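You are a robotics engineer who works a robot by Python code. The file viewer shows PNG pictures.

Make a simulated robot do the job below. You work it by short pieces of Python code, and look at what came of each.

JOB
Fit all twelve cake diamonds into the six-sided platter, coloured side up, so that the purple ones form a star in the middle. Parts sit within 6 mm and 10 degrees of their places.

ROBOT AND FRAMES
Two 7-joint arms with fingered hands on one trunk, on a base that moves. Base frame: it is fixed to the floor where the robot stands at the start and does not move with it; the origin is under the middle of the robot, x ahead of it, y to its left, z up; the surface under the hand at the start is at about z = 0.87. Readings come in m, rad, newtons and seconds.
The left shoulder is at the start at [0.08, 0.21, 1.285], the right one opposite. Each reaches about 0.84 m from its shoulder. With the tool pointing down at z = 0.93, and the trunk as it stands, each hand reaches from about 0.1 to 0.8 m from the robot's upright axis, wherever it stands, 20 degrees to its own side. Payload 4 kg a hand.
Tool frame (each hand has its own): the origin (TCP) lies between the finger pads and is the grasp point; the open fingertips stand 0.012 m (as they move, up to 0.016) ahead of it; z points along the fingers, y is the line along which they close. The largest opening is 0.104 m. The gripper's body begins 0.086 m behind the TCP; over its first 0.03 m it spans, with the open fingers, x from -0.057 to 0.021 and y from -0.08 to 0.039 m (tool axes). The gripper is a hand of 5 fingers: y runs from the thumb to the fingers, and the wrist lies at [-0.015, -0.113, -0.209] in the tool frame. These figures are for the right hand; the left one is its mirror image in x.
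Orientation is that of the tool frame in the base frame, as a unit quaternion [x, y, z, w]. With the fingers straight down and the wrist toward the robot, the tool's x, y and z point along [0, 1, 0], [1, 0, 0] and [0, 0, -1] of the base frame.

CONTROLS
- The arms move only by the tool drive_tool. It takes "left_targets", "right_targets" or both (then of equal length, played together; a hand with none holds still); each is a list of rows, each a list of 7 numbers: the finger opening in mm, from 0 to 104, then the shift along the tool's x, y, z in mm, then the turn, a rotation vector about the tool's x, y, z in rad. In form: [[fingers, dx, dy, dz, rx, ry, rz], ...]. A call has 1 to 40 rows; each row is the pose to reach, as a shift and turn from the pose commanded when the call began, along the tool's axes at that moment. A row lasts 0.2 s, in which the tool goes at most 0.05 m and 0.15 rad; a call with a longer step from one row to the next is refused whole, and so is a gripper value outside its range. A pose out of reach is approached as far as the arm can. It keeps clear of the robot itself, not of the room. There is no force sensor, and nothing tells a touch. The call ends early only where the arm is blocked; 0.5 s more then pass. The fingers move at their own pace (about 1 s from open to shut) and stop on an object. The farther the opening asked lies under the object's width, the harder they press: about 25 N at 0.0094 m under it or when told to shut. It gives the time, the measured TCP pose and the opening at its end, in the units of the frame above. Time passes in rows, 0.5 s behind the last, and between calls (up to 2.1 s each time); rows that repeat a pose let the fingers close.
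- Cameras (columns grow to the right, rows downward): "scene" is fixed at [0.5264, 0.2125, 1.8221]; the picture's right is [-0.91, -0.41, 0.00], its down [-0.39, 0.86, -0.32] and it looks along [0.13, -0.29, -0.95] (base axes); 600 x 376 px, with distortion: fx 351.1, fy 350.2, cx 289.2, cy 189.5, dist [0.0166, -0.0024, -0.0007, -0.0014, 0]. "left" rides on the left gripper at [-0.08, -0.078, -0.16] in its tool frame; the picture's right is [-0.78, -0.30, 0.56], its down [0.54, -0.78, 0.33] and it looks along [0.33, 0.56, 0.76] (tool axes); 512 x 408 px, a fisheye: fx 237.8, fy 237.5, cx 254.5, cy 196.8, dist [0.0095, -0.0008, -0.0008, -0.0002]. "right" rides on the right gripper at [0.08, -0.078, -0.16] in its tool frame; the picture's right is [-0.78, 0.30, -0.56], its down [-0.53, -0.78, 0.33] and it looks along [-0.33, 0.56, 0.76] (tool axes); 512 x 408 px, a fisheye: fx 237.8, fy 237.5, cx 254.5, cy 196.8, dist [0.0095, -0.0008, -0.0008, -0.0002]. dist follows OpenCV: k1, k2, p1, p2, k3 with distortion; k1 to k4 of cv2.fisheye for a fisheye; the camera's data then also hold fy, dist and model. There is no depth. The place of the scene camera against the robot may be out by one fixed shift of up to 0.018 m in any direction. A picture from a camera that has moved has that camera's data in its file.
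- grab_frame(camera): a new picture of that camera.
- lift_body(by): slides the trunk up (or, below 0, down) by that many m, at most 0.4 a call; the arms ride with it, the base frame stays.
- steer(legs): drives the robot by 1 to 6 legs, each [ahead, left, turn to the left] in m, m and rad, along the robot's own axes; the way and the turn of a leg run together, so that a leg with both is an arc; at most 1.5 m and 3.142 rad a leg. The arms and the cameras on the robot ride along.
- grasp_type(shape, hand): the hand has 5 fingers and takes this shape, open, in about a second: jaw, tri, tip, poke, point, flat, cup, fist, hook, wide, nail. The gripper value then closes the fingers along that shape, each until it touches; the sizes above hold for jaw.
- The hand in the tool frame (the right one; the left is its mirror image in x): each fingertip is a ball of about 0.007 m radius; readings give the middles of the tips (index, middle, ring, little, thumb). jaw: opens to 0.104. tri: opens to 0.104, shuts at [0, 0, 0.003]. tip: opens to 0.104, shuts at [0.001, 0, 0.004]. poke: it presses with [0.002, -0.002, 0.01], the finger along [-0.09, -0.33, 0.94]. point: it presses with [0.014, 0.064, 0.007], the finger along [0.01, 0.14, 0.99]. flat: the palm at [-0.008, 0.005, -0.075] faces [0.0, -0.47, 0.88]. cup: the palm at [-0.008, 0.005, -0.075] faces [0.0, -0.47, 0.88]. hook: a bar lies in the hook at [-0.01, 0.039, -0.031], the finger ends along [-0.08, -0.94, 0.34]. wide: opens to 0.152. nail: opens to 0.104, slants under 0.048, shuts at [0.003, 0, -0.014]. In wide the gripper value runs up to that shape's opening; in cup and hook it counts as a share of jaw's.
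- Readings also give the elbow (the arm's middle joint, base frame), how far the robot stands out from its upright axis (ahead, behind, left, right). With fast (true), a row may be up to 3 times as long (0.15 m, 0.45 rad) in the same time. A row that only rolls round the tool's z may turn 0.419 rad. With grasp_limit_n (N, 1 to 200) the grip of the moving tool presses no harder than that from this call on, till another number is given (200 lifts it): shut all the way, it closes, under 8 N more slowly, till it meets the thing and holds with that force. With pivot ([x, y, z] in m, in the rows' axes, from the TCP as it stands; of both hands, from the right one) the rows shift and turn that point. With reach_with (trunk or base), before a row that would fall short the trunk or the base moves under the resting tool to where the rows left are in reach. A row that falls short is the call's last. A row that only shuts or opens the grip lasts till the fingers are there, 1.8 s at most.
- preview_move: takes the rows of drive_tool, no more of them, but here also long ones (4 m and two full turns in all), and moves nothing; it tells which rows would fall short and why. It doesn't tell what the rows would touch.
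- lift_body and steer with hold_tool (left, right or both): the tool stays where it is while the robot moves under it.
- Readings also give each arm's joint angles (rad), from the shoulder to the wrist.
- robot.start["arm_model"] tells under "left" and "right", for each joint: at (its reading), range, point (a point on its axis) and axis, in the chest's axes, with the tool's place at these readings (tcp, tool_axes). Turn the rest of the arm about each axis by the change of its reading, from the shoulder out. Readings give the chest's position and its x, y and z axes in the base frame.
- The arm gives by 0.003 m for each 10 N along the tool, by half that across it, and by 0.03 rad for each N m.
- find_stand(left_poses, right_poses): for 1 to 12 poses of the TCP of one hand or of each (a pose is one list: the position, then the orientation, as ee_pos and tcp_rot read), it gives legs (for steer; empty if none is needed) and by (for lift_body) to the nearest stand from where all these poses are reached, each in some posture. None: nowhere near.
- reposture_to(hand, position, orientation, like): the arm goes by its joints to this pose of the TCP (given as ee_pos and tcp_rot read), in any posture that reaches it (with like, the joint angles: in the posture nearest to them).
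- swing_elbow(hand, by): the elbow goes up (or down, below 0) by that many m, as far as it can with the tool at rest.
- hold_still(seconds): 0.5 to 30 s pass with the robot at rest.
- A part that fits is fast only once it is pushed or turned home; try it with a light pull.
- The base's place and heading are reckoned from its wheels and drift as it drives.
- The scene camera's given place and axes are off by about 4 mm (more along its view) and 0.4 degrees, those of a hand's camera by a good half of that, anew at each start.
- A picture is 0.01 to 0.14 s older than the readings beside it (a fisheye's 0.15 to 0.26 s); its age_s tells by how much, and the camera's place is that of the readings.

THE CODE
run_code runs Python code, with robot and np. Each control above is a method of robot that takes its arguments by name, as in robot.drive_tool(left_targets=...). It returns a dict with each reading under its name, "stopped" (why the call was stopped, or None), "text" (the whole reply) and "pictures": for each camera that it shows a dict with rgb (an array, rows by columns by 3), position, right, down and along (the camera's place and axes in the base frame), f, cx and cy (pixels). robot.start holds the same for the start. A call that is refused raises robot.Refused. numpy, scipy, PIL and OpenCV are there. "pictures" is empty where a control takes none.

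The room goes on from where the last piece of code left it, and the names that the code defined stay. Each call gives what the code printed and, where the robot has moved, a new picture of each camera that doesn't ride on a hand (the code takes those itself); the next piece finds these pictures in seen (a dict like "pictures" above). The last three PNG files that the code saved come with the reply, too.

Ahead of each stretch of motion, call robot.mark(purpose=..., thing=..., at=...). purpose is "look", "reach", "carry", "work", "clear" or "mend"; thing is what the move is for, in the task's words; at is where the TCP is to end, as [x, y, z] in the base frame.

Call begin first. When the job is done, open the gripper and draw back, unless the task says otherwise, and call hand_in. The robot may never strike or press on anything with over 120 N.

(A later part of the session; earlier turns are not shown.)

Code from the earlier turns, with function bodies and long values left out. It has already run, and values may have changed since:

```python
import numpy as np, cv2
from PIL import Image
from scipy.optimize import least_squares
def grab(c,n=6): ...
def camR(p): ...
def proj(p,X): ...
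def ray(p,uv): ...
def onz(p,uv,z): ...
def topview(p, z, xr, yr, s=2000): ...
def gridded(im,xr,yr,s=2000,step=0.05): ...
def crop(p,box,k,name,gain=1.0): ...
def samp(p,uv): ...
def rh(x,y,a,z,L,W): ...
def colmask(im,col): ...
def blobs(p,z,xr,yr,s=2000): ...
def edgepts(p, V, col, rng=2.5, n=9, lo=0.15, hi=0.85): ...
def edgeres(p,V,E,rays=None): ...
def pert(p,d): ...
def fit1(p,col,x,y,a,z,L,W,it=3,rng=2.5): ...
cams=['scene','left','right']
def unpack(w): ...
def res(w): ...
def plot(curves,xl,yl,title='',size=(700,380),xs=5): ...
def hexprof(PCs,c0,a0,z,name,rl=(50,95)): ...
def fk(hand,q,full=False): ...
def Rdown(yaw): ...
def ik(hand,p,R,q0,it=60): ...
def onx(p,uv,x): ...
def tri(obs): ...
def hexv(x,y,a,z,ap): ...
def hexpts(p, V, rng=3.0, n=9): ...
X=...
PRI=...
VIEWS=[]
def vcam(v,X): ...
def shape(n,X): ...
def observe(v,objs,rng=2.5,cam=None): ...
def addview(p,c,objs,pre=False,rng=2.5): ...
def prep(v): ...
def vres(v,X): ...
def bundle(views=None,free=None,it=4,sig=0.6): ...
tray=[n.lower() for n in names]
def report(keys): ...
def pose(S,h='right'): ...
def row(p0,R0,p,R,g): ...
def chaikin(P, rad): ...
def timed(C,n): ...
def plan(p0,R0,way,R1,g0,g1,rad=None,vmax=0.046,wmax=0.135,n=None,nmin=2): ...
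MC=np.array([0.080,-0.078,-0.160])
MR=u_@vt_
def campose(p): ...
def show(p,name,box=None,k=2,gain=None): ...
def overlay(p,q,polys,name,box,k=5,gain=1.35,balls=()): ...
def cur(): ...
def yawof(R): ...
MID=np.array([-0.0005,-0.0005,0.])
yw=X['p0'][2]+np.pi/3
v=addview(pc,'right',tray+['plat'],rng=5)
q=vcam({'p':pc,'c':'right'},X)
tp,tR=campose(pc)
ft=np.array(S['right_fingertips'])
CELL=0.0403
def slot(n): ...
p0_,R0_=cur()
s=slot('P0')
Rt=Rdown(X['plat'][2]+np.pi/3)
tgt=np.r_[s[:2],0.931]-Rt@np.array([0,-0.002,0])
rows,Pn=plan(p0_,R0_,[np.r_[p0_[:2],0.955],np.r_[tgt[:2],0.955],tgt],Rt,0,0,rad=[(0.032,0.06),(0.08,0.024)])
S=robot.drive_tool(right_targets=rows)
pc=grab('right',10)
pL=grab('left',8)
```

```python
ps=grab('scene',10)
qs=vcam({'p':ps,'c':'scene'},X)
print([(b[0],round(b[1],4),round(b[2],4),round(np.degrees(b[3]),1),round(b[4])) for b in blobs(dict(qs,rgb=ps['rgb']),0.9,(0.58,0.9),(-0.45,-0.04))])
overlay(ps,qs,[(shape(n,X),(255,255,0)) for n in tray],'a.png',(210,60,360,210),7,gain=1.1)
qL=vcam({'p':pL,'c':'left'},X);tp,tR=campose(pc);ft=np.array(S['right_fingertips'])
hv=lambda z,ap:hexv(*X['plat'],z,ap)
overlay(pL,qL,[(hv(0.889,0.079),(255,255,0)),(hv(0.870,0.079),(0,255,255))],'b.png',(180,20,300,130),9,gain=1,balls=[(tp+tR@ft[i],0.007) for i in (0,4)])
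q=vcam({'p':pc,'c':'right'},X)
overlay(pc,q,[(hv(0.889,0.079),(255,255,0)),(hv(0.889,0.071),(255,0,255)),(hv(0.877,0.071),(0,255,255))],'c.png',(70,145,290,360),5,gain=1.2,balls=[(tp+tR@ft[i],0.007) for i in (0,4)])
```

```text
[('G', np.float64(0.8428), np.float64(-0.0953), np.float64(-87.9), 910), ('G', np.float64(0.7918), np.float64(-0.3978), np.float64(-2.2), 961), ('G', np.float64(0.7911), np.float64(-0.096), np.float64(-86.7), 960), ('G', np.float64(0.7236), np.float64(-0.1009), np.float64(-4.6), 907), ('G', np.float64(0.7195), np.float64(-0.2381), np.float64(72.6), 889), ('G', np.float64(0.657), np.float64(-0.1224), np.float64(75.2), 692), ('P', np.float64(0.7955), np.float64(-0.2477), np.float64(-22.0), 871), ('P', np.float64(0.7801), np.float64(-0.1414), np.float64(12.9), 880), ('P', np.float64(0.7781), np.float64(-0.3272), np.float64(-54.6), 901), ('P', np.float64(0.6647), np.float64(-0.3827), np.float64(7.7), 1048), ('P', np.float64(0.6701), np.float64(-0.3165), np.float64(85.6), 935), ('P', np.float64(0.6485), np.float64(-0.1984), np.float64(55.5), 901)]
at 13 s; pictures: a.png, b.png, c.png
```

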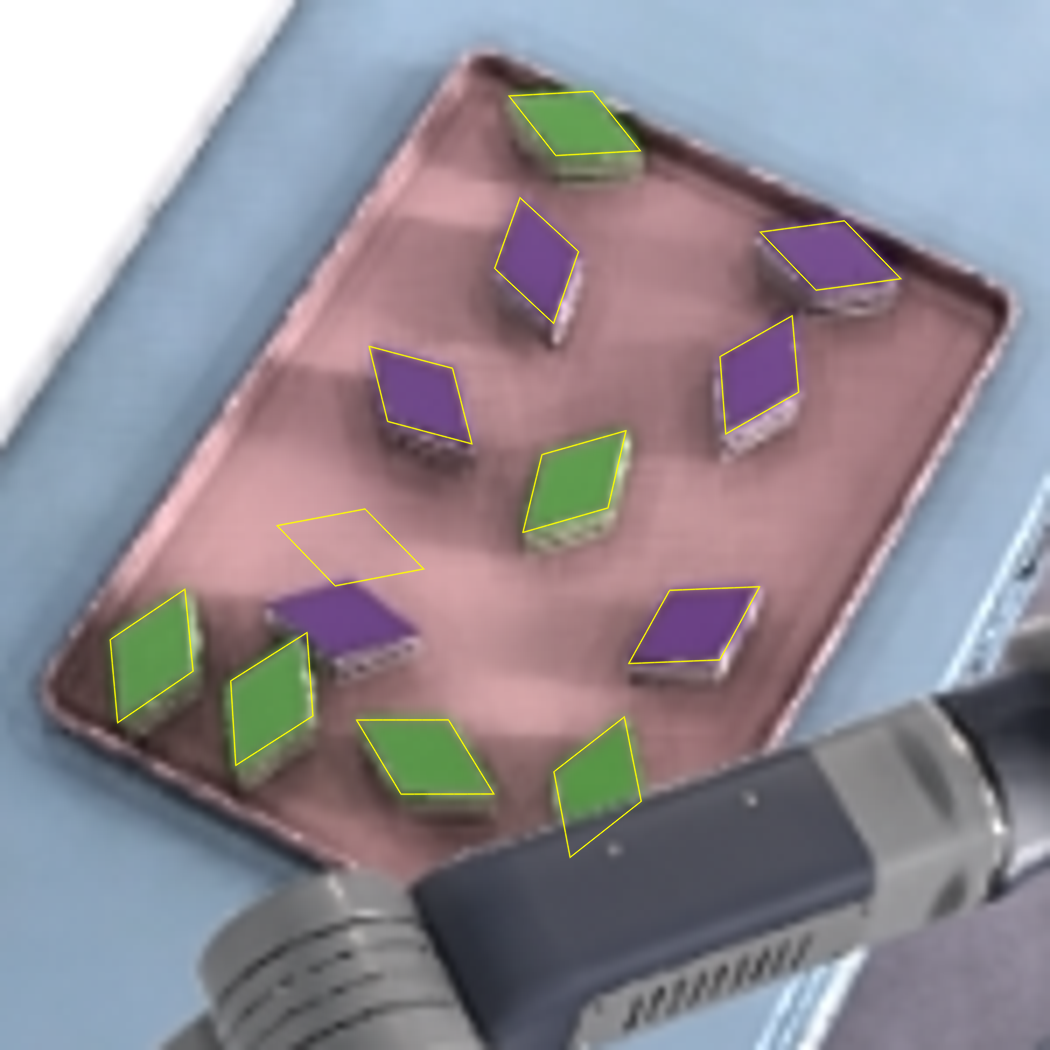

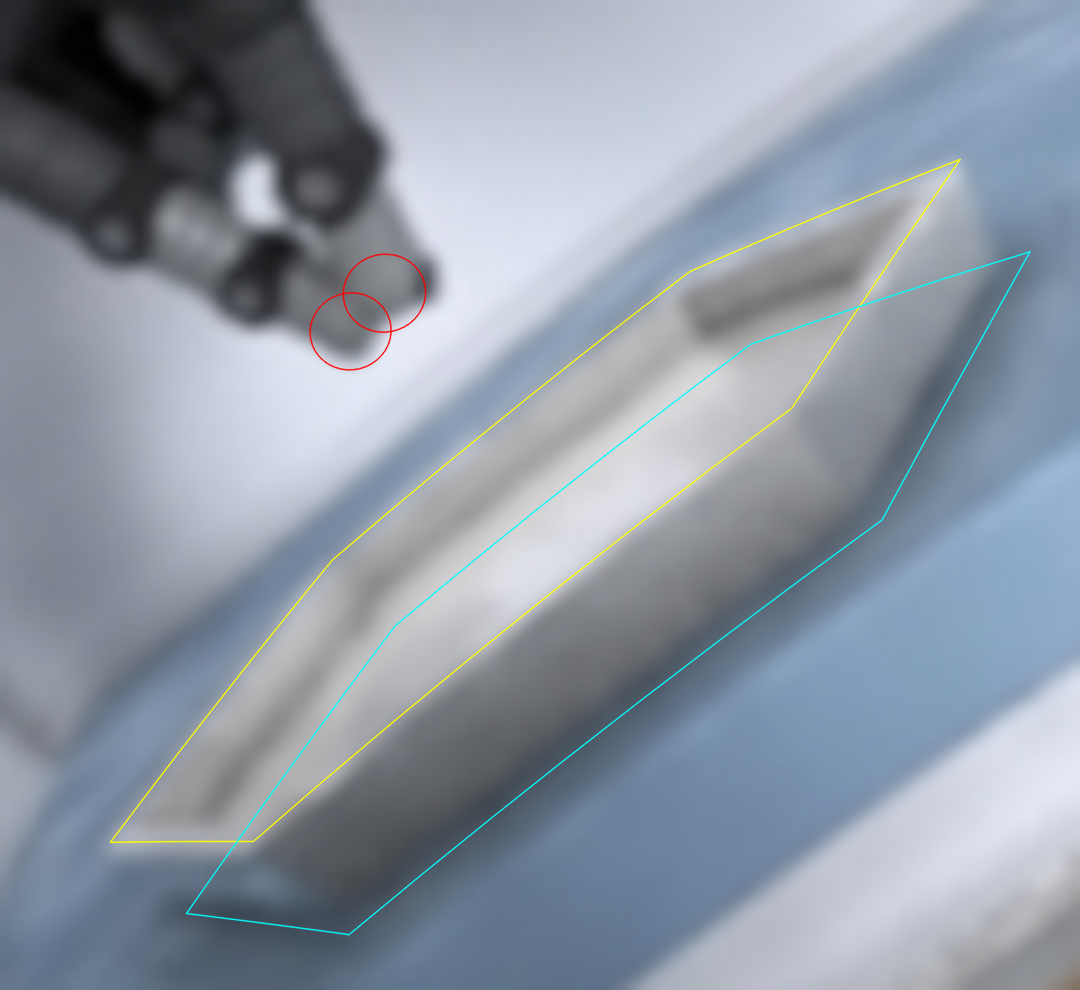

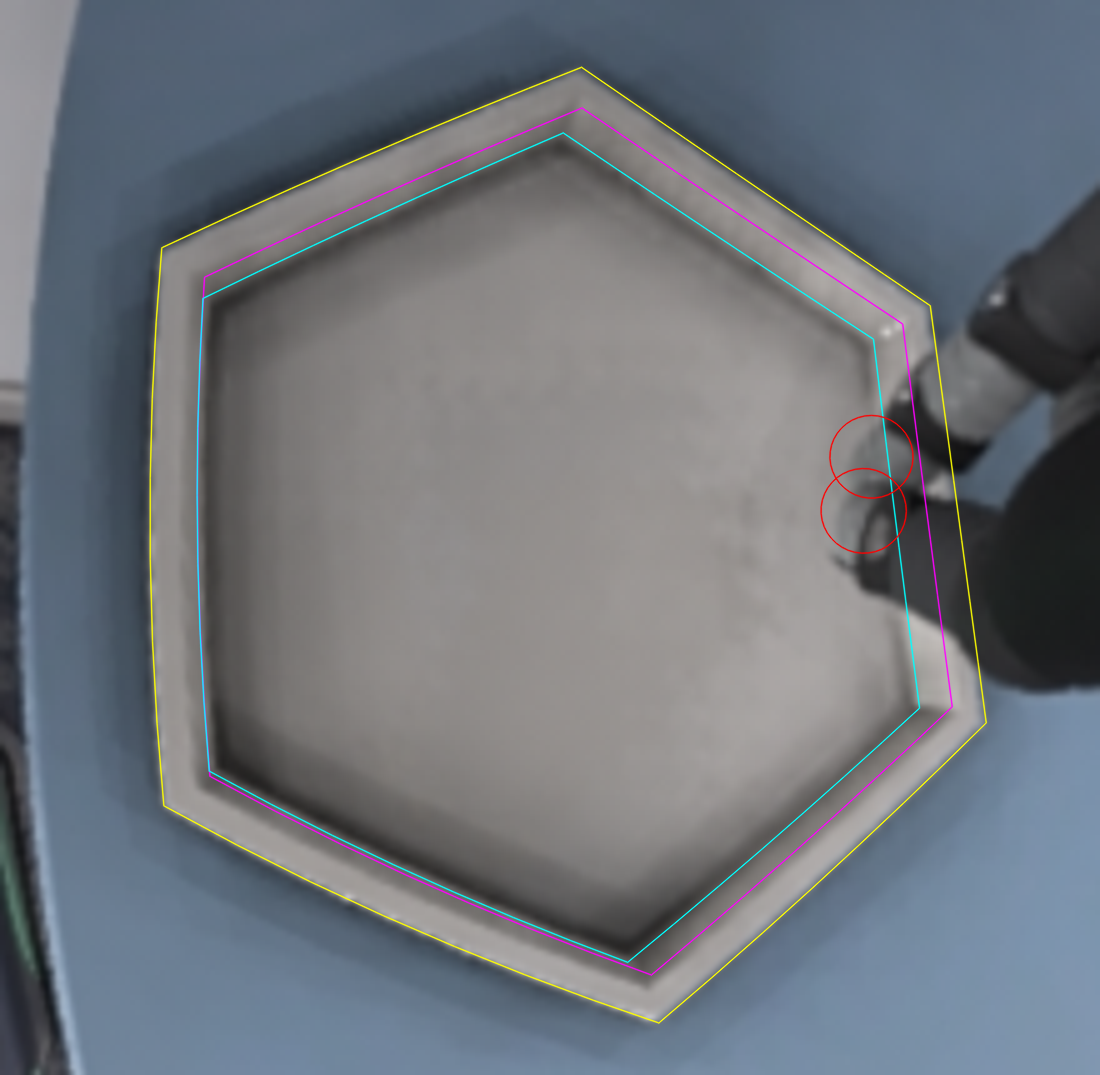

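```python
X['tl']=np.array([0.0015]);PRI['tl']=(0.0015,0.001)
def vres(v,X):
    q=vcam(v,X);Rm=camR(q);out={}
    for n,(e,rc) in v['rc'].items():
        V=shape(n,X);A=V-q['position'];Bq=np.roll(A,-1,0)
        if n!='plat':
            nr=np.cross(Bq-A,[0,0,1.]);vis=((-A)*nr).sum(1)>0
            dz=np.outer(vis,[0,0,-X['tl'][0]]);A=A+dz;Bq=Bq+dz
        N=np.cross(A,Bq)@Rm.T;N/=np.linalg.norm(N,axis=1)[:,None];sg=-np.sign(N@(Rm@A.mean(0)))
        out[n]=(rc*N[e]).sum(1)*sg[e]*q['f']-(X['bias'][cams.index(v['c'])] if n!='plat' else 0)
    return out
import inspect
def bundle(views=None,free=None,it=4,sig=0.6):
    views=VIEWS if views is None else views
    for v in views: prep(v)
    def deps(v):
        d=['m'+v['c'][0],'bias','zt','zp','LW','rim','tl']+list(v['rc'])
        if 'id' in v: d.append(v['id'])
        if v.get('pre'): d.append('pre')
        return [k for k in d if free is None or k in free]
    keys=sorted(set(k for v in views for k in deps(v)));off={};N=0
    for k in keys: off[k]=N;N+=len(X[k])
    for _ in range(it):
        H=np.eye(N)*1e-3;g=np.zeros(N)
        for v in views:
            if not v['rc']: continue
            f=lambda:np.concatenate(list(vres(v,X).values()))
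            r0=f();w=1/(1+(r0/0.5)**2)/(sig*(1.5 if v['c']=='scene' else 1))**2;cols=[];idx=[]
            for k in deps(v):
                for i in range(len(X[k])):
                    X[k][i]+=1e-5;cols.append((f()-r0)/1e-5);X[k][i]-=1e-5;idx.append(off[k]+i)
            J=np.array(cols).T;H[np.ix_(idx,idx)]+=J.T@(J*w[:,None]);g[idx]+=J.T@(w*r0)
        for k in keys:
            if k in PRI:
                s=np.ones(len(X[k]))*PRI[k][1];ii=np.arange(len(X[k]))+off[k];H[ii,ii]+=1/s**2;g[ii]+=(X[k]-PRI[k][0])/s**2
        d=-np.linalg.solve(H,g)
        for k in keys: X[k]=X[k]+d[off[k]:off[k]+len(X[k])]
    C=np.linalg.inv(H);return {k:np.sqrt(np.diag(C)[off[k]:off[k]+len(X[k])]) for k in keys}
VP=(0,[.0006]*3+[.0015]*3)
for k in PRI:
    if k[0]=='v': PRI[k]=VP
vp=addview(pc,'right',['plat']);PRI[vp['id']]=VP
vl=addview(pL,'left',['plat']);PRI[vl['id']]=VP
for rep in range(2):
    sd=bundle()
    for v in VIEWS: observe(v,v['objs'])
sd=bundle()
report(['mr','ml','ms','zt','tl','LW','bias','rim','plat'])
for v in VIEWS: print(v['c'],np.round(X.get(v.get('id'),0),4),{n:round(float(np.sqrt(np.mean(r**2))),2) for n,r in vres(v,X).items()})
hexprof({'right':vcam(vp,X),'left_top':vcam(VIEWS[3],X),'left_obl':vcam(VIEWS[1],X)},X['plat'][:2],X['plat'][2],X['rim'][0],'a.png',(50,86))
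```

```text
mr [ 0.0026 -0.0006 -0.0016 -0.0011  0.0001 -0.0032] [0.0011 0.0009 0.0012 0.0017 0.0016 0.0016]
ml [ 0.0006  0.0012  0.0022 -0.0008  0.0006  0.0015] [0.0012 0.0011 0.0013 0.002  0.002  0.0019]
ms [-0.0043  0.0009 -0.0103  0.0045  0.0025  0.0027] [0.0044 0.0033 0.0031 0.0036 0.0046 0.0021]
zt [0.9011] [0.0015]
tl [0.0022] [0.0003]
LW [0.0634 0.0367] [0.0003 0.0002]
bias [-0.0381 -0.2374 -0.0723] [0.0532 0.0427 0.0465]
rim [0.8891 0.0789] [0.0015 0.0002]
plat [0.6684 0.1709] -3.0 [0.9 0.9]
scene 0 {'g0': 0.27, 'g1': 0.25, 'g2': 0.35, 'g3': 0.17, 'g4': 0.2, 'g5': 0.25, 'p0': 0.32, 'p1': 0.34, 'p2': 0.31, 'p3': 0.31, 'p4': 0.17, 'p5': 0.4, 'plat': 0.13}
left [ 0.0001 -0.0001 -0.      0.0002  0.0001 -0.0005] {'g0': 0.27, 'g1': 0.23, 'g2': 0.22, 'g3': 0.17, 'g4': 0.14, 'p0': 0.22, 'p1': 0.49, 'p2': 0.47, 'p3': 0.35, 'p4': 0.24, 'plat': 0.13}
right [-0.      0.0001  0.0002  0.0004  0.0005  0.0005] {'g0': 0.35, 'g1': 0.18, 'g2': 0.26, 'g3': 0.3, 'g4': 0.22, 'g5': 0.71, 'p0': 0.23, 'p1': 0.45, 'p2': 0.17, 'p3': 0.16, 'p4': 0.24, 'p5': 0.29, 'plat': 0.15}
left [-0.      0.     -0.0001 -0.0005 -0.0002  0.0001] {'g0': 0.18, 'g1': 0.16, 'g2': 0.26, 'g3': 0.16, 'p0': 0.3, 'p1': 0.42, 'plat': 0.11}
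right [-0.     -0.0002 -0.0001 -0.0004 -0.0001 -0.0006] {'g0': 0.23, 'g1': 0.2, 'g2': 0.19, 'g3': 0.17, 'g4': 0.18, 'g5': 0.28, 'p0': 0.27, 'p1': 0.54, 'p2': 0.3, 'p3': 0.33, 'p4': 0.23, 'p5': 0.29}
right [-0.      0.0002 -0.0003  0.0004 -0.0001  0.0004] {'g0': 0.53, 'g1': 0.31, 'g2': 0.31, 'g3': 0.23, 'g4': 0.09, 'p0': 0.18, 'p1': 0.3, 'p3': 0.42, 'plat': 0.29}
scene 0 {'plat': 0.12}
right [ 0.     -0.0002  0.0002 -0.0003 -0.0001  0.    ] {'g0': 0.54, 'g1': 0.89, 'g2': 1.03, 'g3': 0.49, 'g4': 0.13, 'p0': 0.5, 'p1': 0.37, 'p3': 0.48, 'plat': 0.07}
right [ 0.      0.      0.0003 -0.0001 -0.0001  0.    ] {'plat': 0.13}
left [-0.      0.0002 -0.0001  0.0003  0.0003  0.0004] {'plat': 0.3}
at 13 s; pictures: a.png
```

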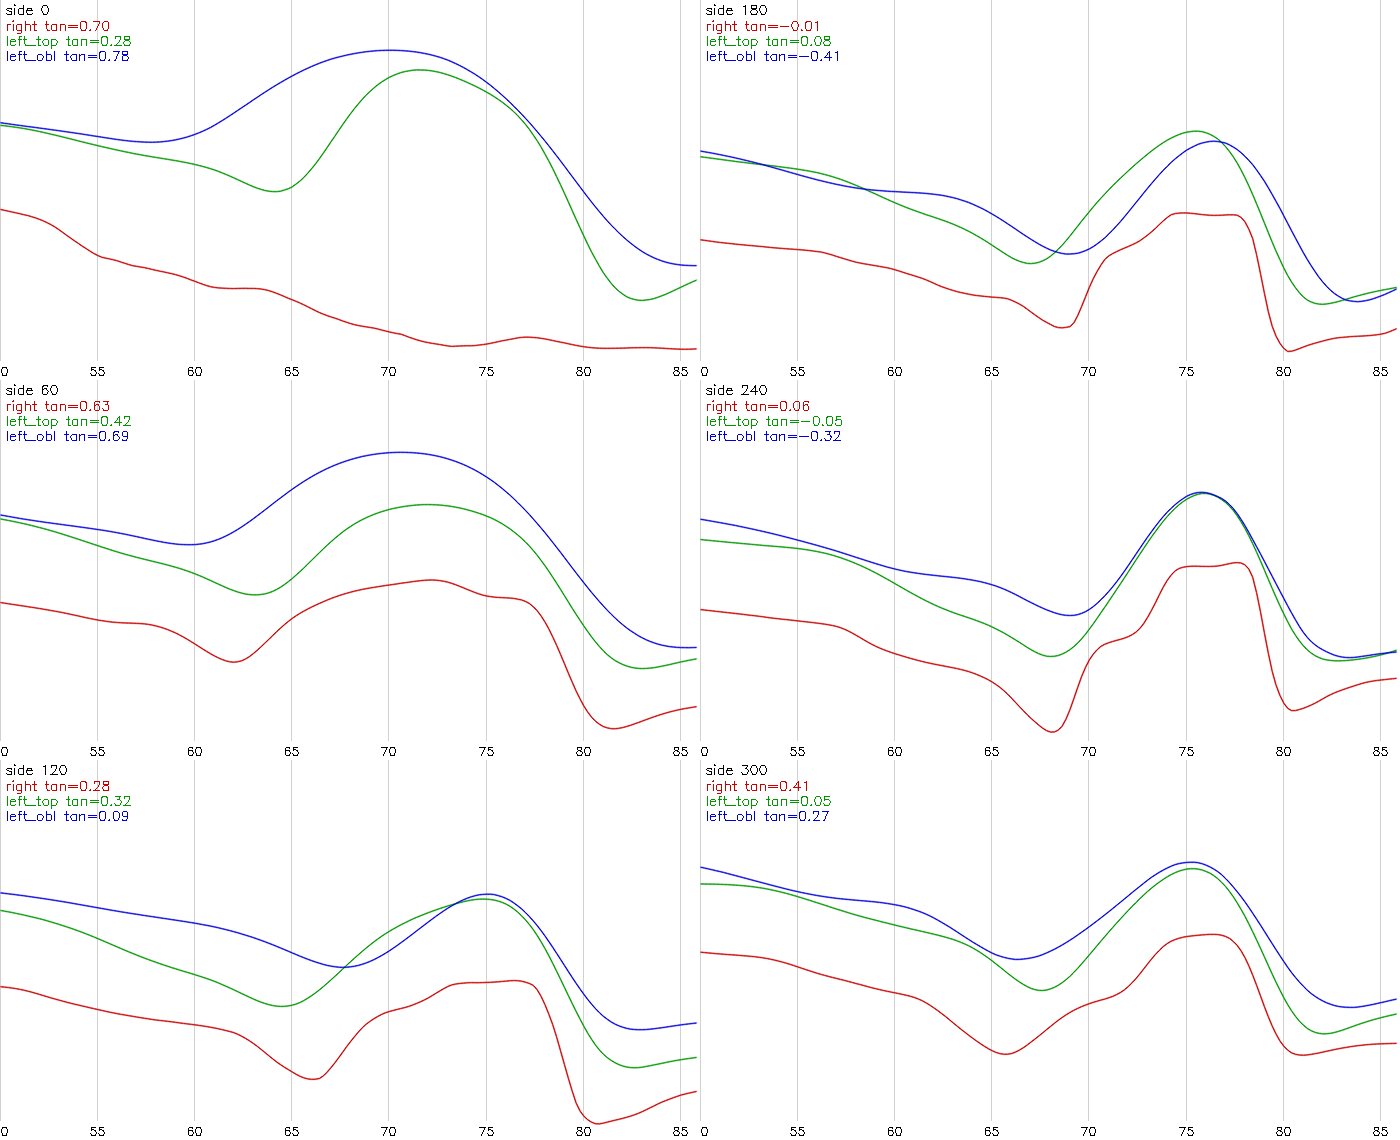

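```python
def sideview(p,q,c,hdir,hr,zr,s=12000,gain=1.0):
    hs=hr[0]+np.arange(int((hr[1]-hr[0])*s))/s;zs=zr[1]-np.arange(int((zr[1]-zr[0])*s))/s
    Z,Hh=np.meshgrid(zs,hs,indexing='ij');Pt=np.stack([c[0]+Hh*hdir[0],c[1]+Hh*hdir[1],Z],-1)
    uv=proj(q,Pt).astype(np.float32);im=cv2.remap(np.clip(p['img']*gain,0,255).astype(np.float32),uv[...,0],uv[...,1],cv2.INTER_CUBIC)
    im=np.ascontiguousarray(np.clip(im,0,255).astype(np.uint8))
    for z in np.arange(np.ceil(zr[0]/.005)*.005,zr[1],.005):
        r=int(round((zr[1]-z)*s));cv2.putText(im,'%.3f'%z,(0,r-2),0,0.45,(255,0,0),1)
        im[r,::6]=(255,0,0)
    return im
qL=vcam(vl,X);tp,tR=campose(pert(pc,X[vp['id']]));ft=np.array(S['right_fingertips'])
im=sideview(pL,qL,tp,np.array([0,-1.]),(-0.05,0.04),(0.905,0.975))
for i in (0,4):
    c=tp+tR@ft[i];cc=onx(qL,proj(qL,c),tp[0])[0];cv2.circle(im,(int((-(cc[1]-tp[1])+0.05)*12000),int((0.975-cc[2])*12000)),84,(255,255,0),1)
Image.fromarray(im).save('a.png');print(tp)
q=vcam(vp,X)
overlay(pc,q,[],'b.png',(222,205,282,275),15,gain=1.7,balls=[(tp+tR@ft[i],0.007) for i in (0,4)])
```

```text
Traceback (most recent call last):
  File "code22", line 12, in <module>
    im=sideview(pL,qL,tp,np.array([0,-1.]),(-0.05,0.04),(0.905,0.975))
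  File "code22", line 9, in sideview
    im[r,::6]=(255,0,0)
    ~~^^^^^^^
IndexError: index 840 is out of bounds for axis 0 with size 839
at 13 s; pictures: none, as the robot has not moved
```

```python
im=sideview(pL,qL,tp,np.array([0,-1.]),(-0.05,0.04),(0.906,0.975))
for i in (0,4):
    c=tp+tR@ft[i];cc=onx(qL,proj(qL,c),tp[0])[0];cv2.circle(im,(int((-(cc[1]-tp[1])+0.05)*12000),int((0.975-cc[2])*12000)),84,(255,255,0),1)
Image.fromarray(im).save('a.png');print(tp)
q=vcam(vp,X)
overlay(pc,q,[],'b.png',(222,205,282,275),15,gain=1.7,balls=[(tp+tR@ft[i],0.007) for i in (0,4)])
```

```text
[0.7039604  0.17011313 0.92932073]
at 13 s; pictures: a.png, b.png
```

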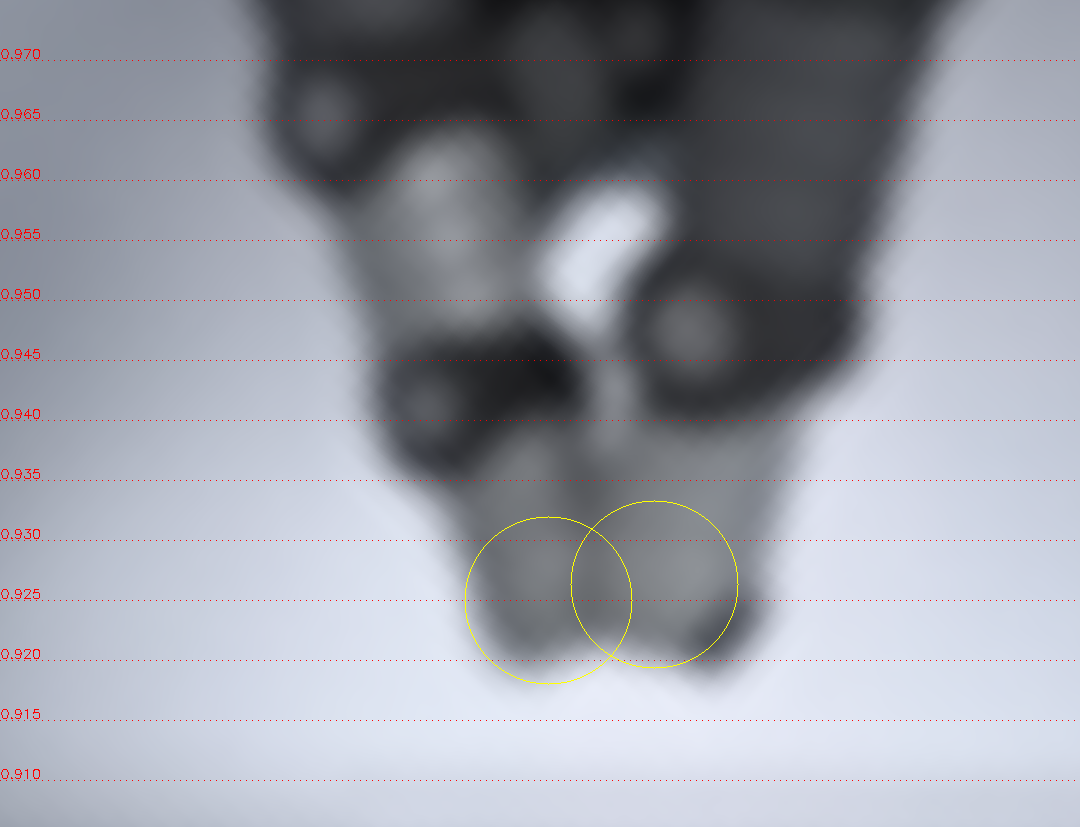

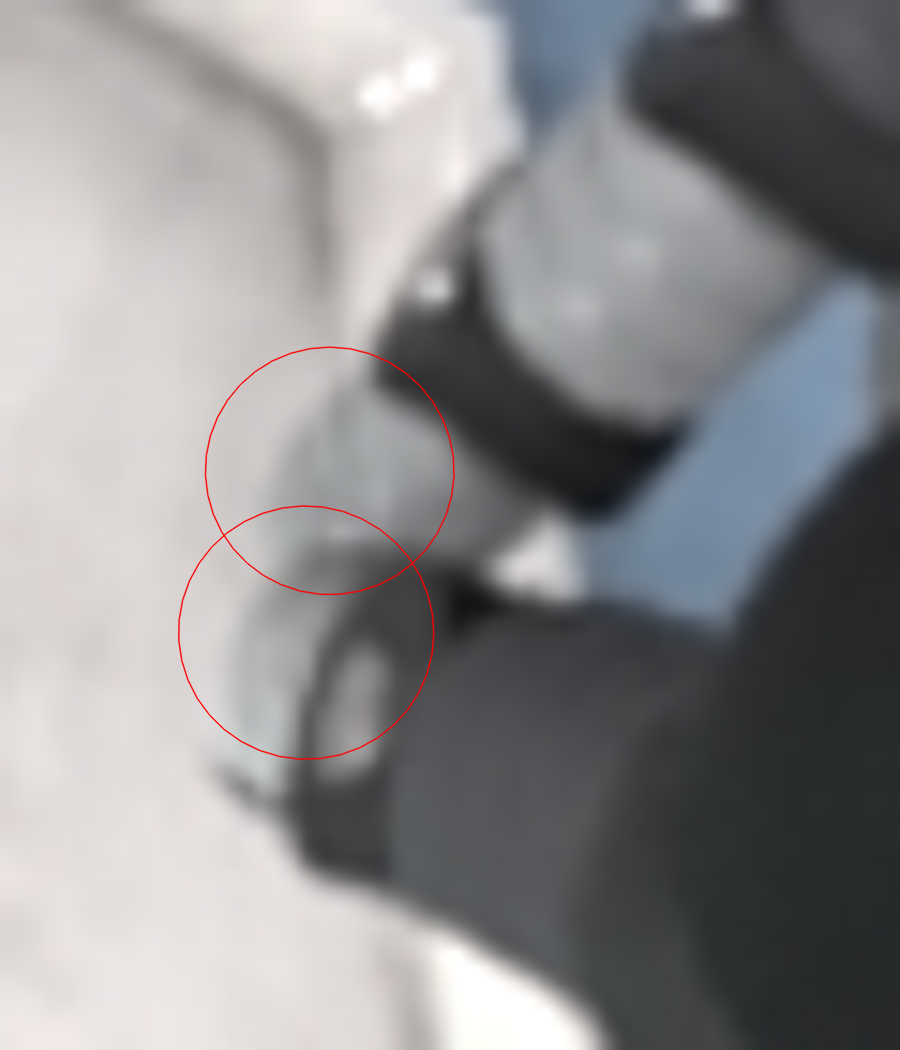

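```python
MID=np.array([-0.001,-0.002,0.])
X['p0b']=np.array([0.7805,-0.142,np.radians(13)]);X['g1b']=np.array([0.7913,-0.0963,np.radians(93)])
tray=[{'p0':'p0b','g1':'g1b'}.get(n,n) for n in tray]
def graspyaw(n,ch):
    y=X[n][2]+ch*np.pi/3;return (y+np.radians(80))%np.pi-np.radians(80)
p0_,R0_=cur()
n='p1';Rt=Rdown(graspyaw(n,1));tgt=np.r_[X[n][:2],0.930]-Rt@MID
rows,Pn=plan(p0_,R0_,[np.r_[(p0_[:2]+tgt[:2])/2,0.96],tgt],Rt,0,46,rad=[0.2])
for i,r_ in enumerate(rows): r_[0]=min(46.,46.*(i+1)/6)
print(np.round(Pn,3),np.degrees(graspyaw(n,1)))
robot.mark(purpose='mend',thing='purple cake diamond',at=[float(v) for v in np.r_[tgt[:2],0.895]])
S=robot.drive_tool(right_targets=rows)
pc=grab('right',10);print(S['clock'],S['right_grip_width'],S['right_ee_pos'],S['right_fingertips'],S['stopped'],campose(pc)[0],tgt)
v=addview(pc,'right',tray+['plat'],rng=4);PRI[v['id']]=VP
for rep in range(2):
    sd=bundle(it=2);observe(v,v['objs'])
sd=bundle(it=2)
report(['mr','zt','tl','LW','bias','rim','plat']+tray+[v['id']])
print({n:(len(r),round(float(np.sqrt(np.mean(r**2))),2)) for n,r in vres(v,X).items()})
overlay(pc,vcam(v,X),[(shape(n,X),(255,255,0)) for n in tray],'a.png',(40,100,340,400),4)
```

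```text
[[ 0.706  0.159  0.931]
 [ 0.713  0.13   0.935]
 [ 0.722  0.089  0.939]
 [ 0.732  0.047  0.943]
 [ 0.741  0.004  0.945]
 [ 0.751 -0.038  0.946]
 [ 0.76  -0.081  0.945]
 [ 0.77  -0.123  0.943]
 [ 0.779 -0.165  0.94 ]
 [ 0.788 -0.206  0.936]
 [ 0.795 -0.236  0.932]
 [ 0.797 -0.247  0.93 ]] 38.026826803790094
16.8 0.0461 [0.7958, -0.2465, 0.9276] [[0.0, 0.03, 0.0043], [-0.0082, -0.0032, -0.0471], [-0.0249, -0.0068, -0.0549], [-0.037, -0.0096, -0.0616], [-0.0005, -0.0305, 0.0025]] None [ 0.79661142 -0.24558952  0.9295367 ] [ 0.79728072 -0.24667341  0.93      ]
mr [ 0.0028 -0.0012 -0.0012 -0.0023 -0.001  -0.0024] [0.001  0.0009 0.0012 0.0015 0.0015 0.0016]
zt [0.9011] [0.0015]
tl [0.0017] [0.0002]
LW [0.0634 0.0367] [0.0003 0.0002]
bias [-0.0228 -0.2032 -0.0574] [0.0523 0.04   0.0447]
rim [0.8892 0.0788] [0.0015 0.0002]
plat [0.6683 0.1711] -3.1 [0.9 0.8]
g0 [ 0.8429 -0.0952] -87.8 [0.8 0.8]
g1b [ 0.7917 -0.095 ] 92.7 [0.8 0.9]
g2 [ 0.7232 -0.1009] -5.2 [0.8 0.7]
g3 [ 0.6555 -0.1179] -85.9 [0.7 0.7]
g4 [ 0.7197 -0.2381] 72.1 [0.8 0.8]
g5 [ 0.7927 -0.398 ] -0.6 [1. 1.]
p0b [ 0.7801 -0.1416] 14.9 [0.8 0.8]
p1 [ 0.7955 -0.2479] -22.2 [0.8 0.8]
p2 [ 0.7782 -0.3281] -51.9 [0.9 0.9]
p3 [ 0.6486 -0.1985] 57.1 [0.7 0.8]
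p4 [ 0.6699 -0.3165] 87.3 [0.8 0.8]
p5 [ 0.6649 -0.3823] 3.8 [1.  0.9]
v10 [ 0.0011 -0.0002 -0.     -0.0004 -0.0004 -0.    ] [0.0004 0.0004 0.0003 0.0011 0.0012 0.0009]
{'g0': (35, 0.73), 'g1b': (36, 0.78), 'g2': (36, 0.79), 'g3': (36, 0.42), 'g4': (36, 0.14), 'g5': (36, 0.35), 'p0b': (36, 0.44), 'p1': (36, 0.42), 'p2': (36, 0.32), 'p3': (36, 0.41), 'p4': (32, 0.36)}
at 17 s; pictures: scene, a.png
```

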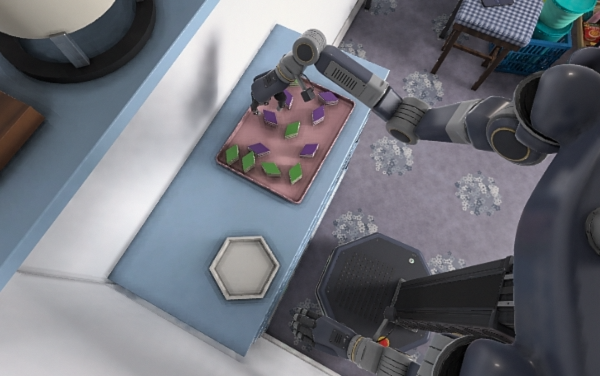

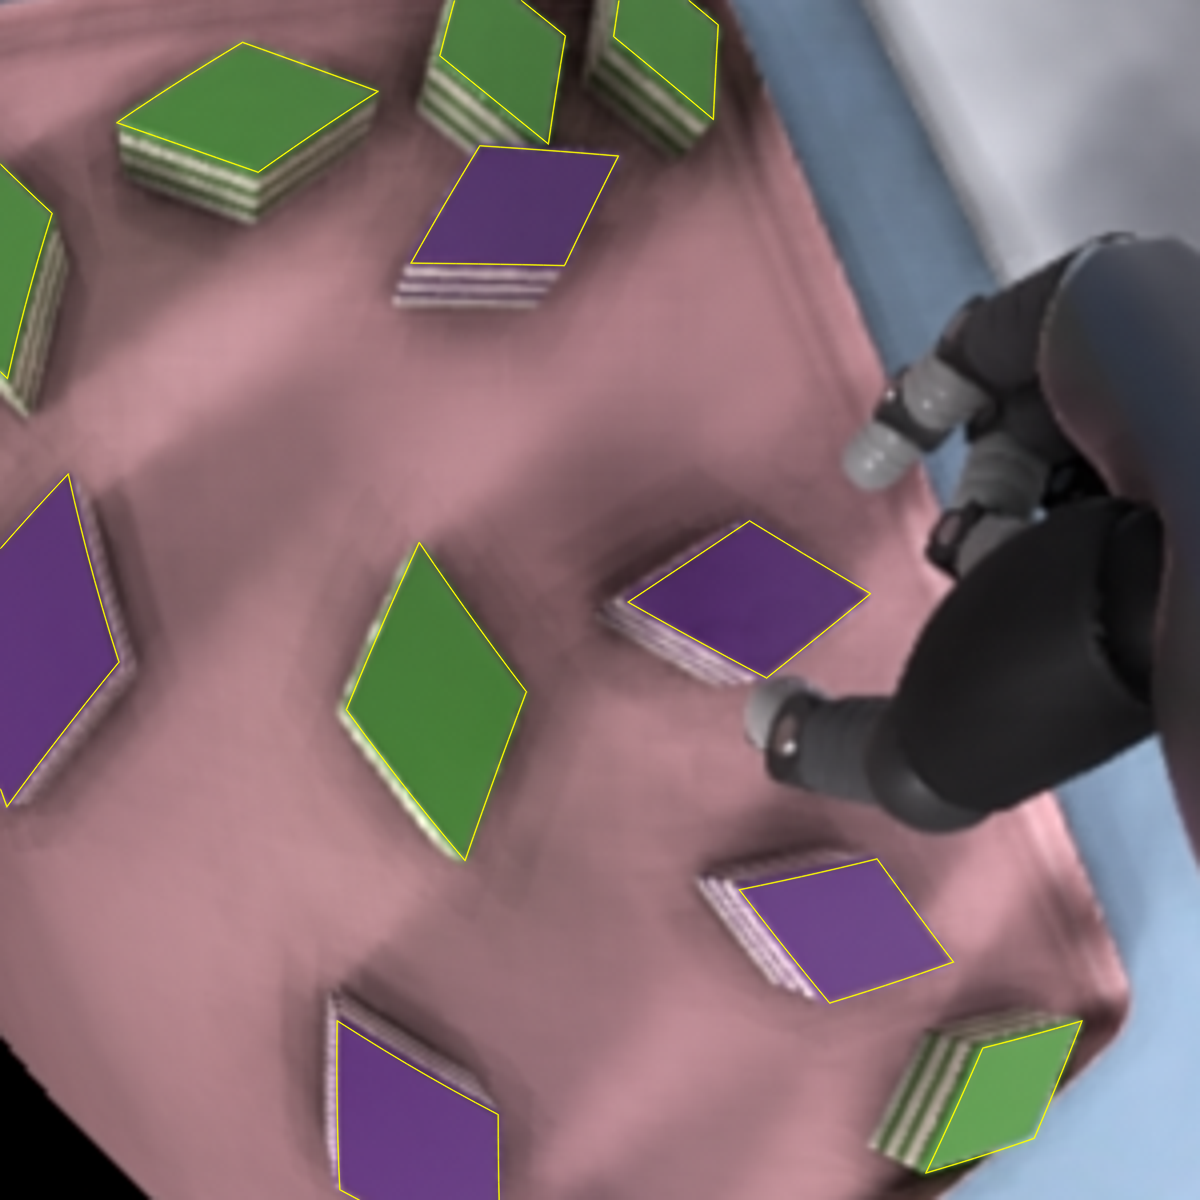

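```python
def curv(v): return campose(pert(v['p'],X[v['id']]))
p0_,R0_=curv(v)
n='p1';Rt=Rdown(graspyaw(n,1));tgt=np.r_[X[n][:2],0.895]-Rt@MID
rows,_=plan(p0_,R0_,[tgt+[0,0,0.018],tgt],Rt,46,46,rad=[0.01],n=3)
rows+= [rows[-1],[0]+rows[-1][1:]]
robot.mark(purpose='reach',thing='purple cake diamond',at=[float(v) for v in tgt])
S=robot.drive_tool(right_targets=rows,grasp_limit_n=5)
pa=grab('right',8);print(S['clock'],S['right_grip_width'],S['right_ee_pos'],S['right_fingertips'][0::4],S['stopped'],campose(pa)[0],tgt)
robot.mark(purpose='carry',thing='purple cake diamond',at=[0.704,0.170,0.895])
S=robot.drive_tool(right_targets=[[0,0,0,-z,0,0,0] for z in (5,13,22,31)])
pb=grab('right',8);print(S['clock'],S['right_grip_width'],S['right_ee_pos'],S['right_fingertips'][0::4],S['stopped'],campose(pb)[0])
def toolcam(p,X=X):
    # camera expressed in the tool frame, flipped so that z is up (x -> tool y, y -> tool x)
    q=dict(p);R=Rdown(0);q['position']=R@MC
    for k,r_ in zip(('right','down','along'),MR): q[k]=R@r_
    return vcam({'p':q,'c':'right'},X)
ims=[]
for p in (pa,pb):
    ims.append(overlay(p,toolcam(p),[(rh(-0.002,-0.001,-np.pi/3,0.006,*X['LW']),(255,255,0))],None,(190,200,290,300),8,gain=1.7))
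Image.fromarray(np.hstack(ims)).save('a.png')
```

```text
19.3 0.0293 [0.7931, -0.2455, 0.8932] [[0.0001, 0.0218, 0.0037], [-0.0001, -0.0234, 0.0033]] None [ 0.79486393 -0.24489192  0.8941388 ] [ 0.79645398 -0.24592192  0.895     ]
20.5 0.0291 [0.7944, -0.2455, 0.925] [[0.0001, 0.0218, 0.0037], [-0.0001, -0.0234, 0.0033]] None [ 0.79403523 -0.2462268   0.92528952]
at 21 s; pictures: scene, a.png
```

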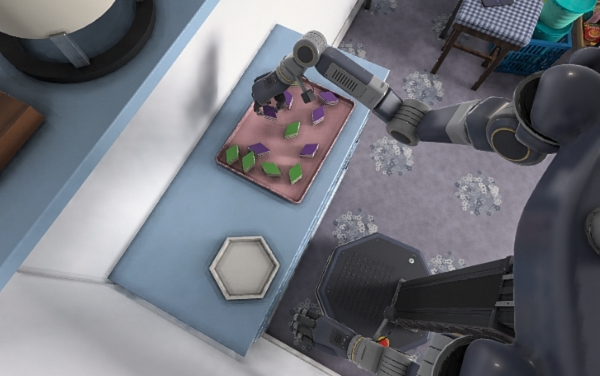

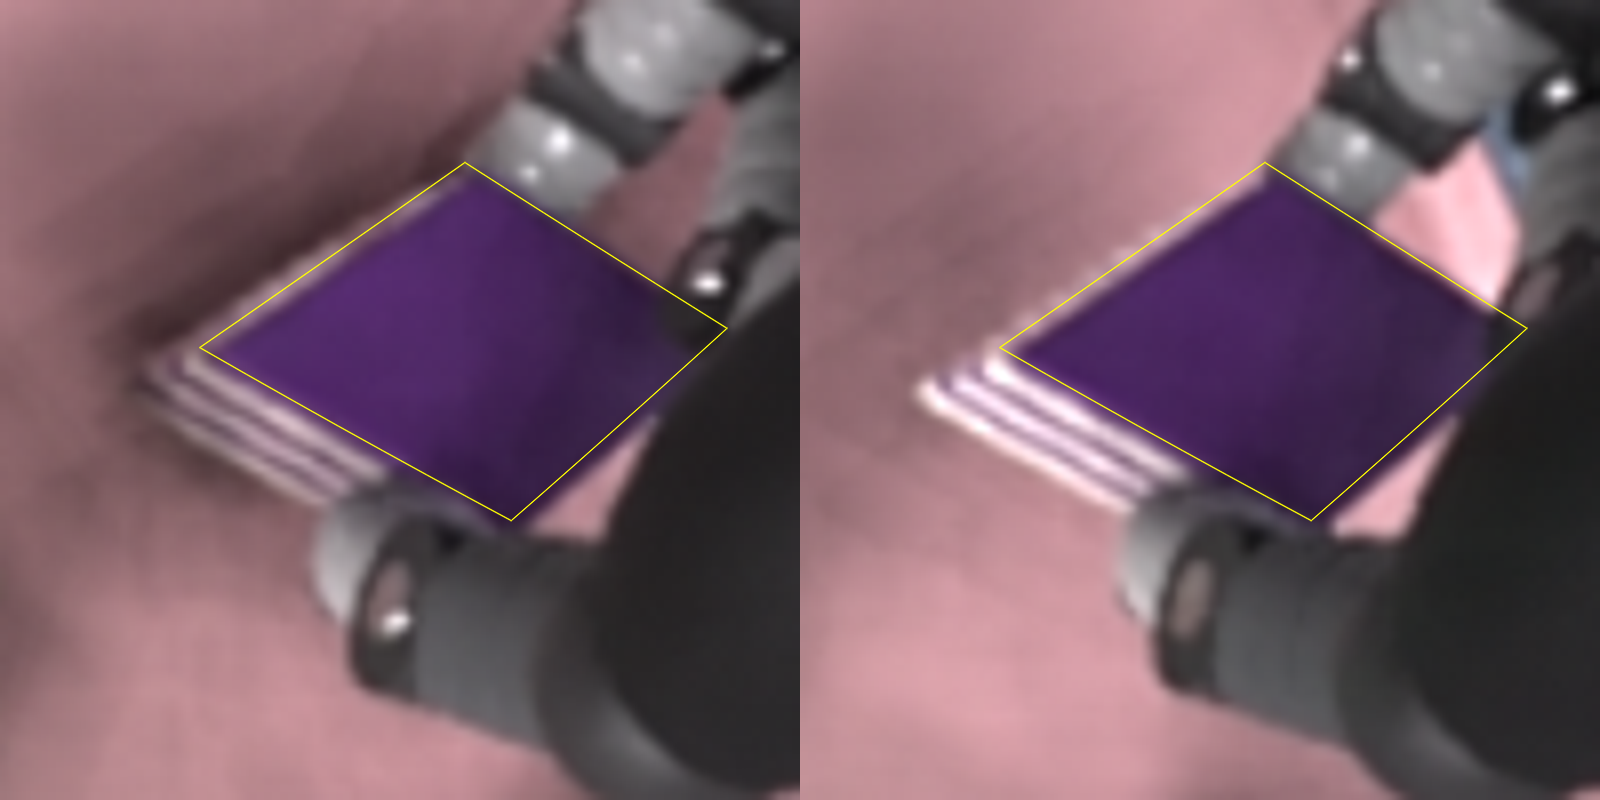

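```python
def timed(C,n):
    d=np.r_[0,np.cumsum(np.linalg.norm(np.diff(C,axis=0),axis=1))]
    t=(np.arange(n)+0.5)/n;k=min(0.5,4.0/n);v=np.sin(np.pi/2*np.clip(np.minimum(t,1-t)/k,0,1));s=np.cumsum(v)/v.sum()*d[-1]
    return np.c_[[np.interp(s,d,C[:,i]) for i in range(3)]].T
p0_,R0_=tgt+[0,0,0.031],Rt
s=slot('P0');Rt=Rdown(X['plat'][2]+np.pi/3);tgt=np.r_[s[:2],0.925]-Rt@np.array([-0.002,-0.003,0])
rows,Pn=plan(p0_,R0_,[np.r_[p0_[:2],0.95],np.r_[tgt[:2],0.95],tgt],Rt,0,0,rad=[(0.024,0.06),(0.08,0.025)],vmax=0.036)
print(np.round(Pn,3))
S=robot.drive_tool(right_targets=rows)
pc=grab('right',10);print(S['clock'],S['right_grip_width'],S['right_ee_pos'],S['right_fingertips'][0::4],S['stopped'],campose(pc)[0],tgt,S['right_elbow'])
pL=grab('left',8)
ims=[]
for p in (pb,pc):
    ims.append(overlay(p,toolcam(p),[(rh(-0.002,-0.001,-np.pi/3,0.006,*X['LW']),(255,255,0))],None,(190,200,290,300),8,gain=1.7))
Image.fromarray(np.hstack(ims)).save('a.png')
qL=vcam({'p':pL,'c':'left'},X)
Image.fromarray(sideview(pL,qL,tgt,np.array([0,-1.]),(-0.05,0.05),(0.881,0.965),10000)).save('b.png')
```

```text
[[ 0.796 -0.245  0.933]
 [ 0.793 -0.231  0.944]
 [ 0.787 -0.203  0.949]
 [ 0.78  -0.171  0.95 ]
 [ 0.772 -0.137  0.95 ]
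 [ 0.765 -0.104  0.95 ]
 [ 0.757 -0.07   0.95 ]
 [ 0.75  -0.037  0.95 ]
 [ 0.742 -0.003  0.95 ]
 [ 0.735  0.03   0.95 ]
 [ 0.728  0.063  0.95 ]
 [ 0.72   0.097  0.95 ]
 [ 0.713  0.13   0.948]
 [ 0.707  0.157  0.943]
 [ 0.703  0.171  0.931]
 [ 0.703  0.173  0.925]]
24.6 0.0285 [0.7022, 0.1722, 0.9223] [[0.0001, 0.0218, 0.0037], [0.0016, -0.0231, 0.0031]] None [0.70405229 0.17126345 0.92358408] [0.70313006 0.17283019 0.925     ] [0.4658, -0.156, 1.0646]
at 25 s; pictures: scene, a.png, b.png
```

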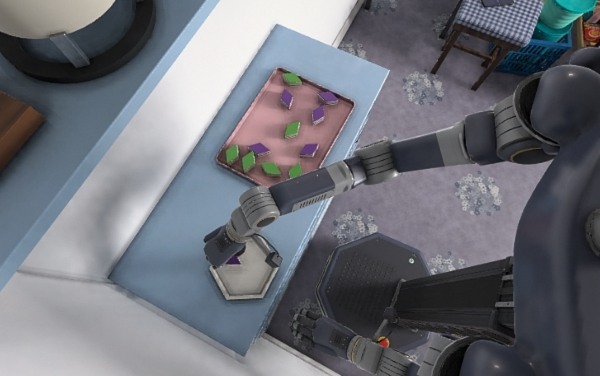

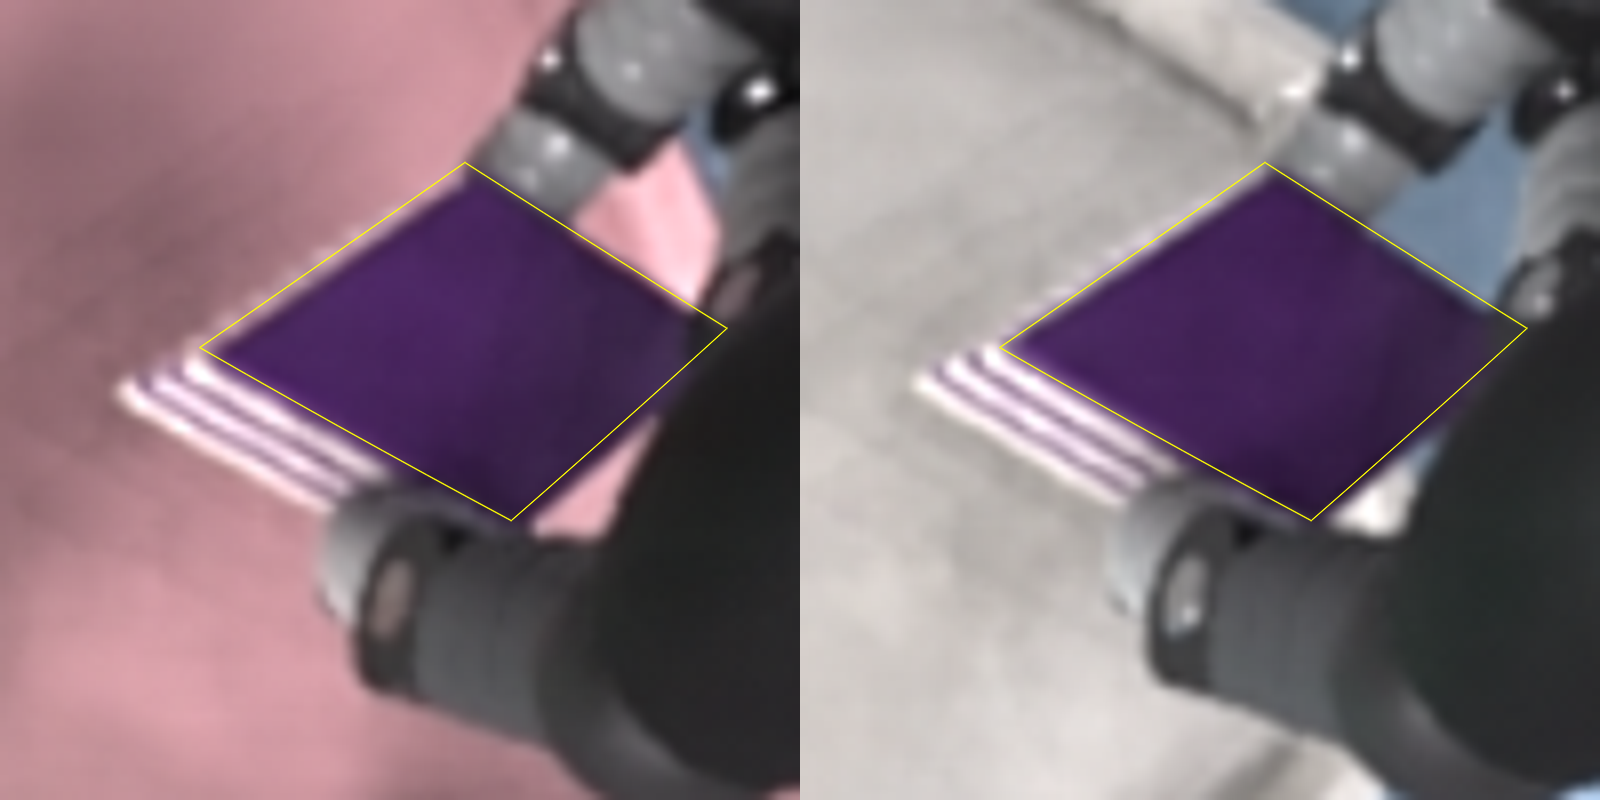

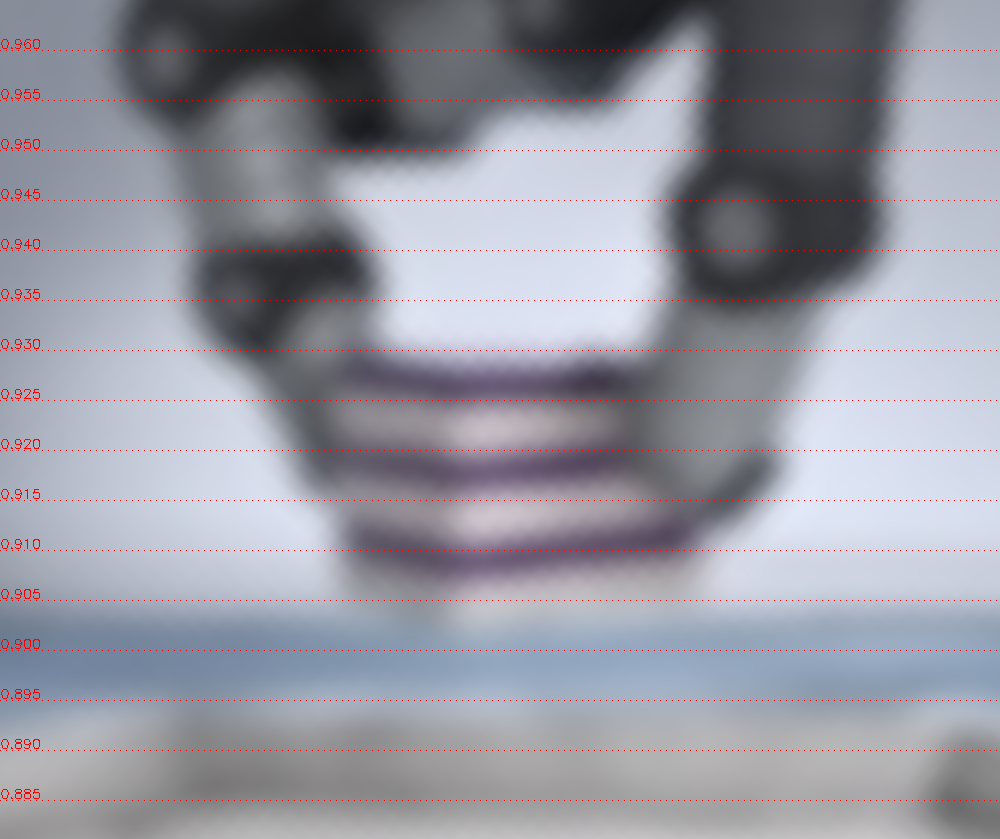

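```python
CELL=0.0400
def inhand(p,col,ch,z0,guess=(-0.002,-0.002),zs=0.0008):
    q=toolcam(p);w=np.array([guess[0],guess[1],-ch*np.pi/3,z0])
    for rng in (4,2.5,2.0,2.0):
        X['_h']=w[:3].copy();zt=X['zt'].copy()
        V=rh(*w,*X['LW']);E=edgepts(q,V,col,rng,n=21,lo=0.08,hi=0.92)
        # drop points behind the fingers
        keep=[]
        for e,u in E:
            t=Rdown(0).T@onz(q,u,w[3])[0]
            if abs(t[0]+0.001)<0.0105 or t[0]<-0.020 and (t[1]>0.004): continue
            keep.append((e,u))
        E=keep;e=np.array([a[0] for a in E]);R=ray(q,np.array([a[1] for a in E]))
        def f(w):
            A=rh(*w,*X['LW'])-q['position'];Bq=np.roll(A,-1,0);vis=((-A)*np.cross(Bq-A,[0,0,1.])).sum(1)>0
            dz=np.outer(vis,[0,0,-X['tl'][0]]);N=np.cross(A+dz,Bq+dz);N/=np.linalg.norm(N,axis=1)[:,None];sg=-np.sign(N@A.mean(0))
            return np.r_[((R*N[e]).sum(1)*sg[e]*q['f']-X['bias'][2]),(w[3]-z0)/zs*0.6]
        r=least_squares(f,w,loss='soft_l1',f_scale=0.4,x_scale=[1e-3,1e-3,.03,1e-3]);w=r.x
    return w,E,np.bincount(e,minlength=4),float(np.sqrt(np.mean(r.fun[:-1]**2)))
for p in (pa,pb,pc):
    w,E,cnt,rm=inhand(p,'P',1,0.006);print(np.round(w[[0,1,3]]*1e3,2),round(np.degrees(w[2]),2),cnt,round(rm,2))
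im=overlay(pc,toolcam(pc),[(rh(*w,*X['LW']),(255,255,0)),(rh(*w,*X['LW'])-[0,0,0.023],(0,255,255))],None,(190,200,290,300),10,gain=1.5)
for e,u in E: cv2.circle(im,tuple(((u-[190,200]+0.5)*10).astype(int)),2,(255,0,0),-1)
Image.fromarray(im).save('a.png')
v=addview(pc,'right',['plat']);PRI[v['id']]=(0,[.0008]*3+[.0015]*3)
sd=bundle(it=2);observe(v,v['objs']);sd=bundle(it=2)
report(['plat','rim',v['id']]);print(curv(v),tgt)
```

```text
[-1.97 -2.86  5.89] -61.06 [0 3 7 8] 0.36
[-1.78 -3.08  5.97] -61.02 [ 5 16  9 15] 0.25
[-1.32 -3.05  5.17] -62.27 [ 4 18  9  4] 0.25
plat [0.6685 0.1708] -3.1 [0.8 0.8]
rim [0.8893 0.0788] [0.0015 0.0002]
v11 [-0.0005  0.0007  0.0004  0.0004  0.0002  0.0002] [0.0005 0.0005 0.0005 0.0014 0.0014 0.0014]
(array([0.70355109, 0.17205325, 0.92400389]), array([[-0.83295937,  0.553322  , -0.00366767],
       [ 0.55332996,  0.83296058, -0.0016238 ],
       [ 0.00215654, -0.003382  , -0.99999196]])) [0.70313006 0.17283019 0.925     ]
at 25 s; pictures: a.png
```

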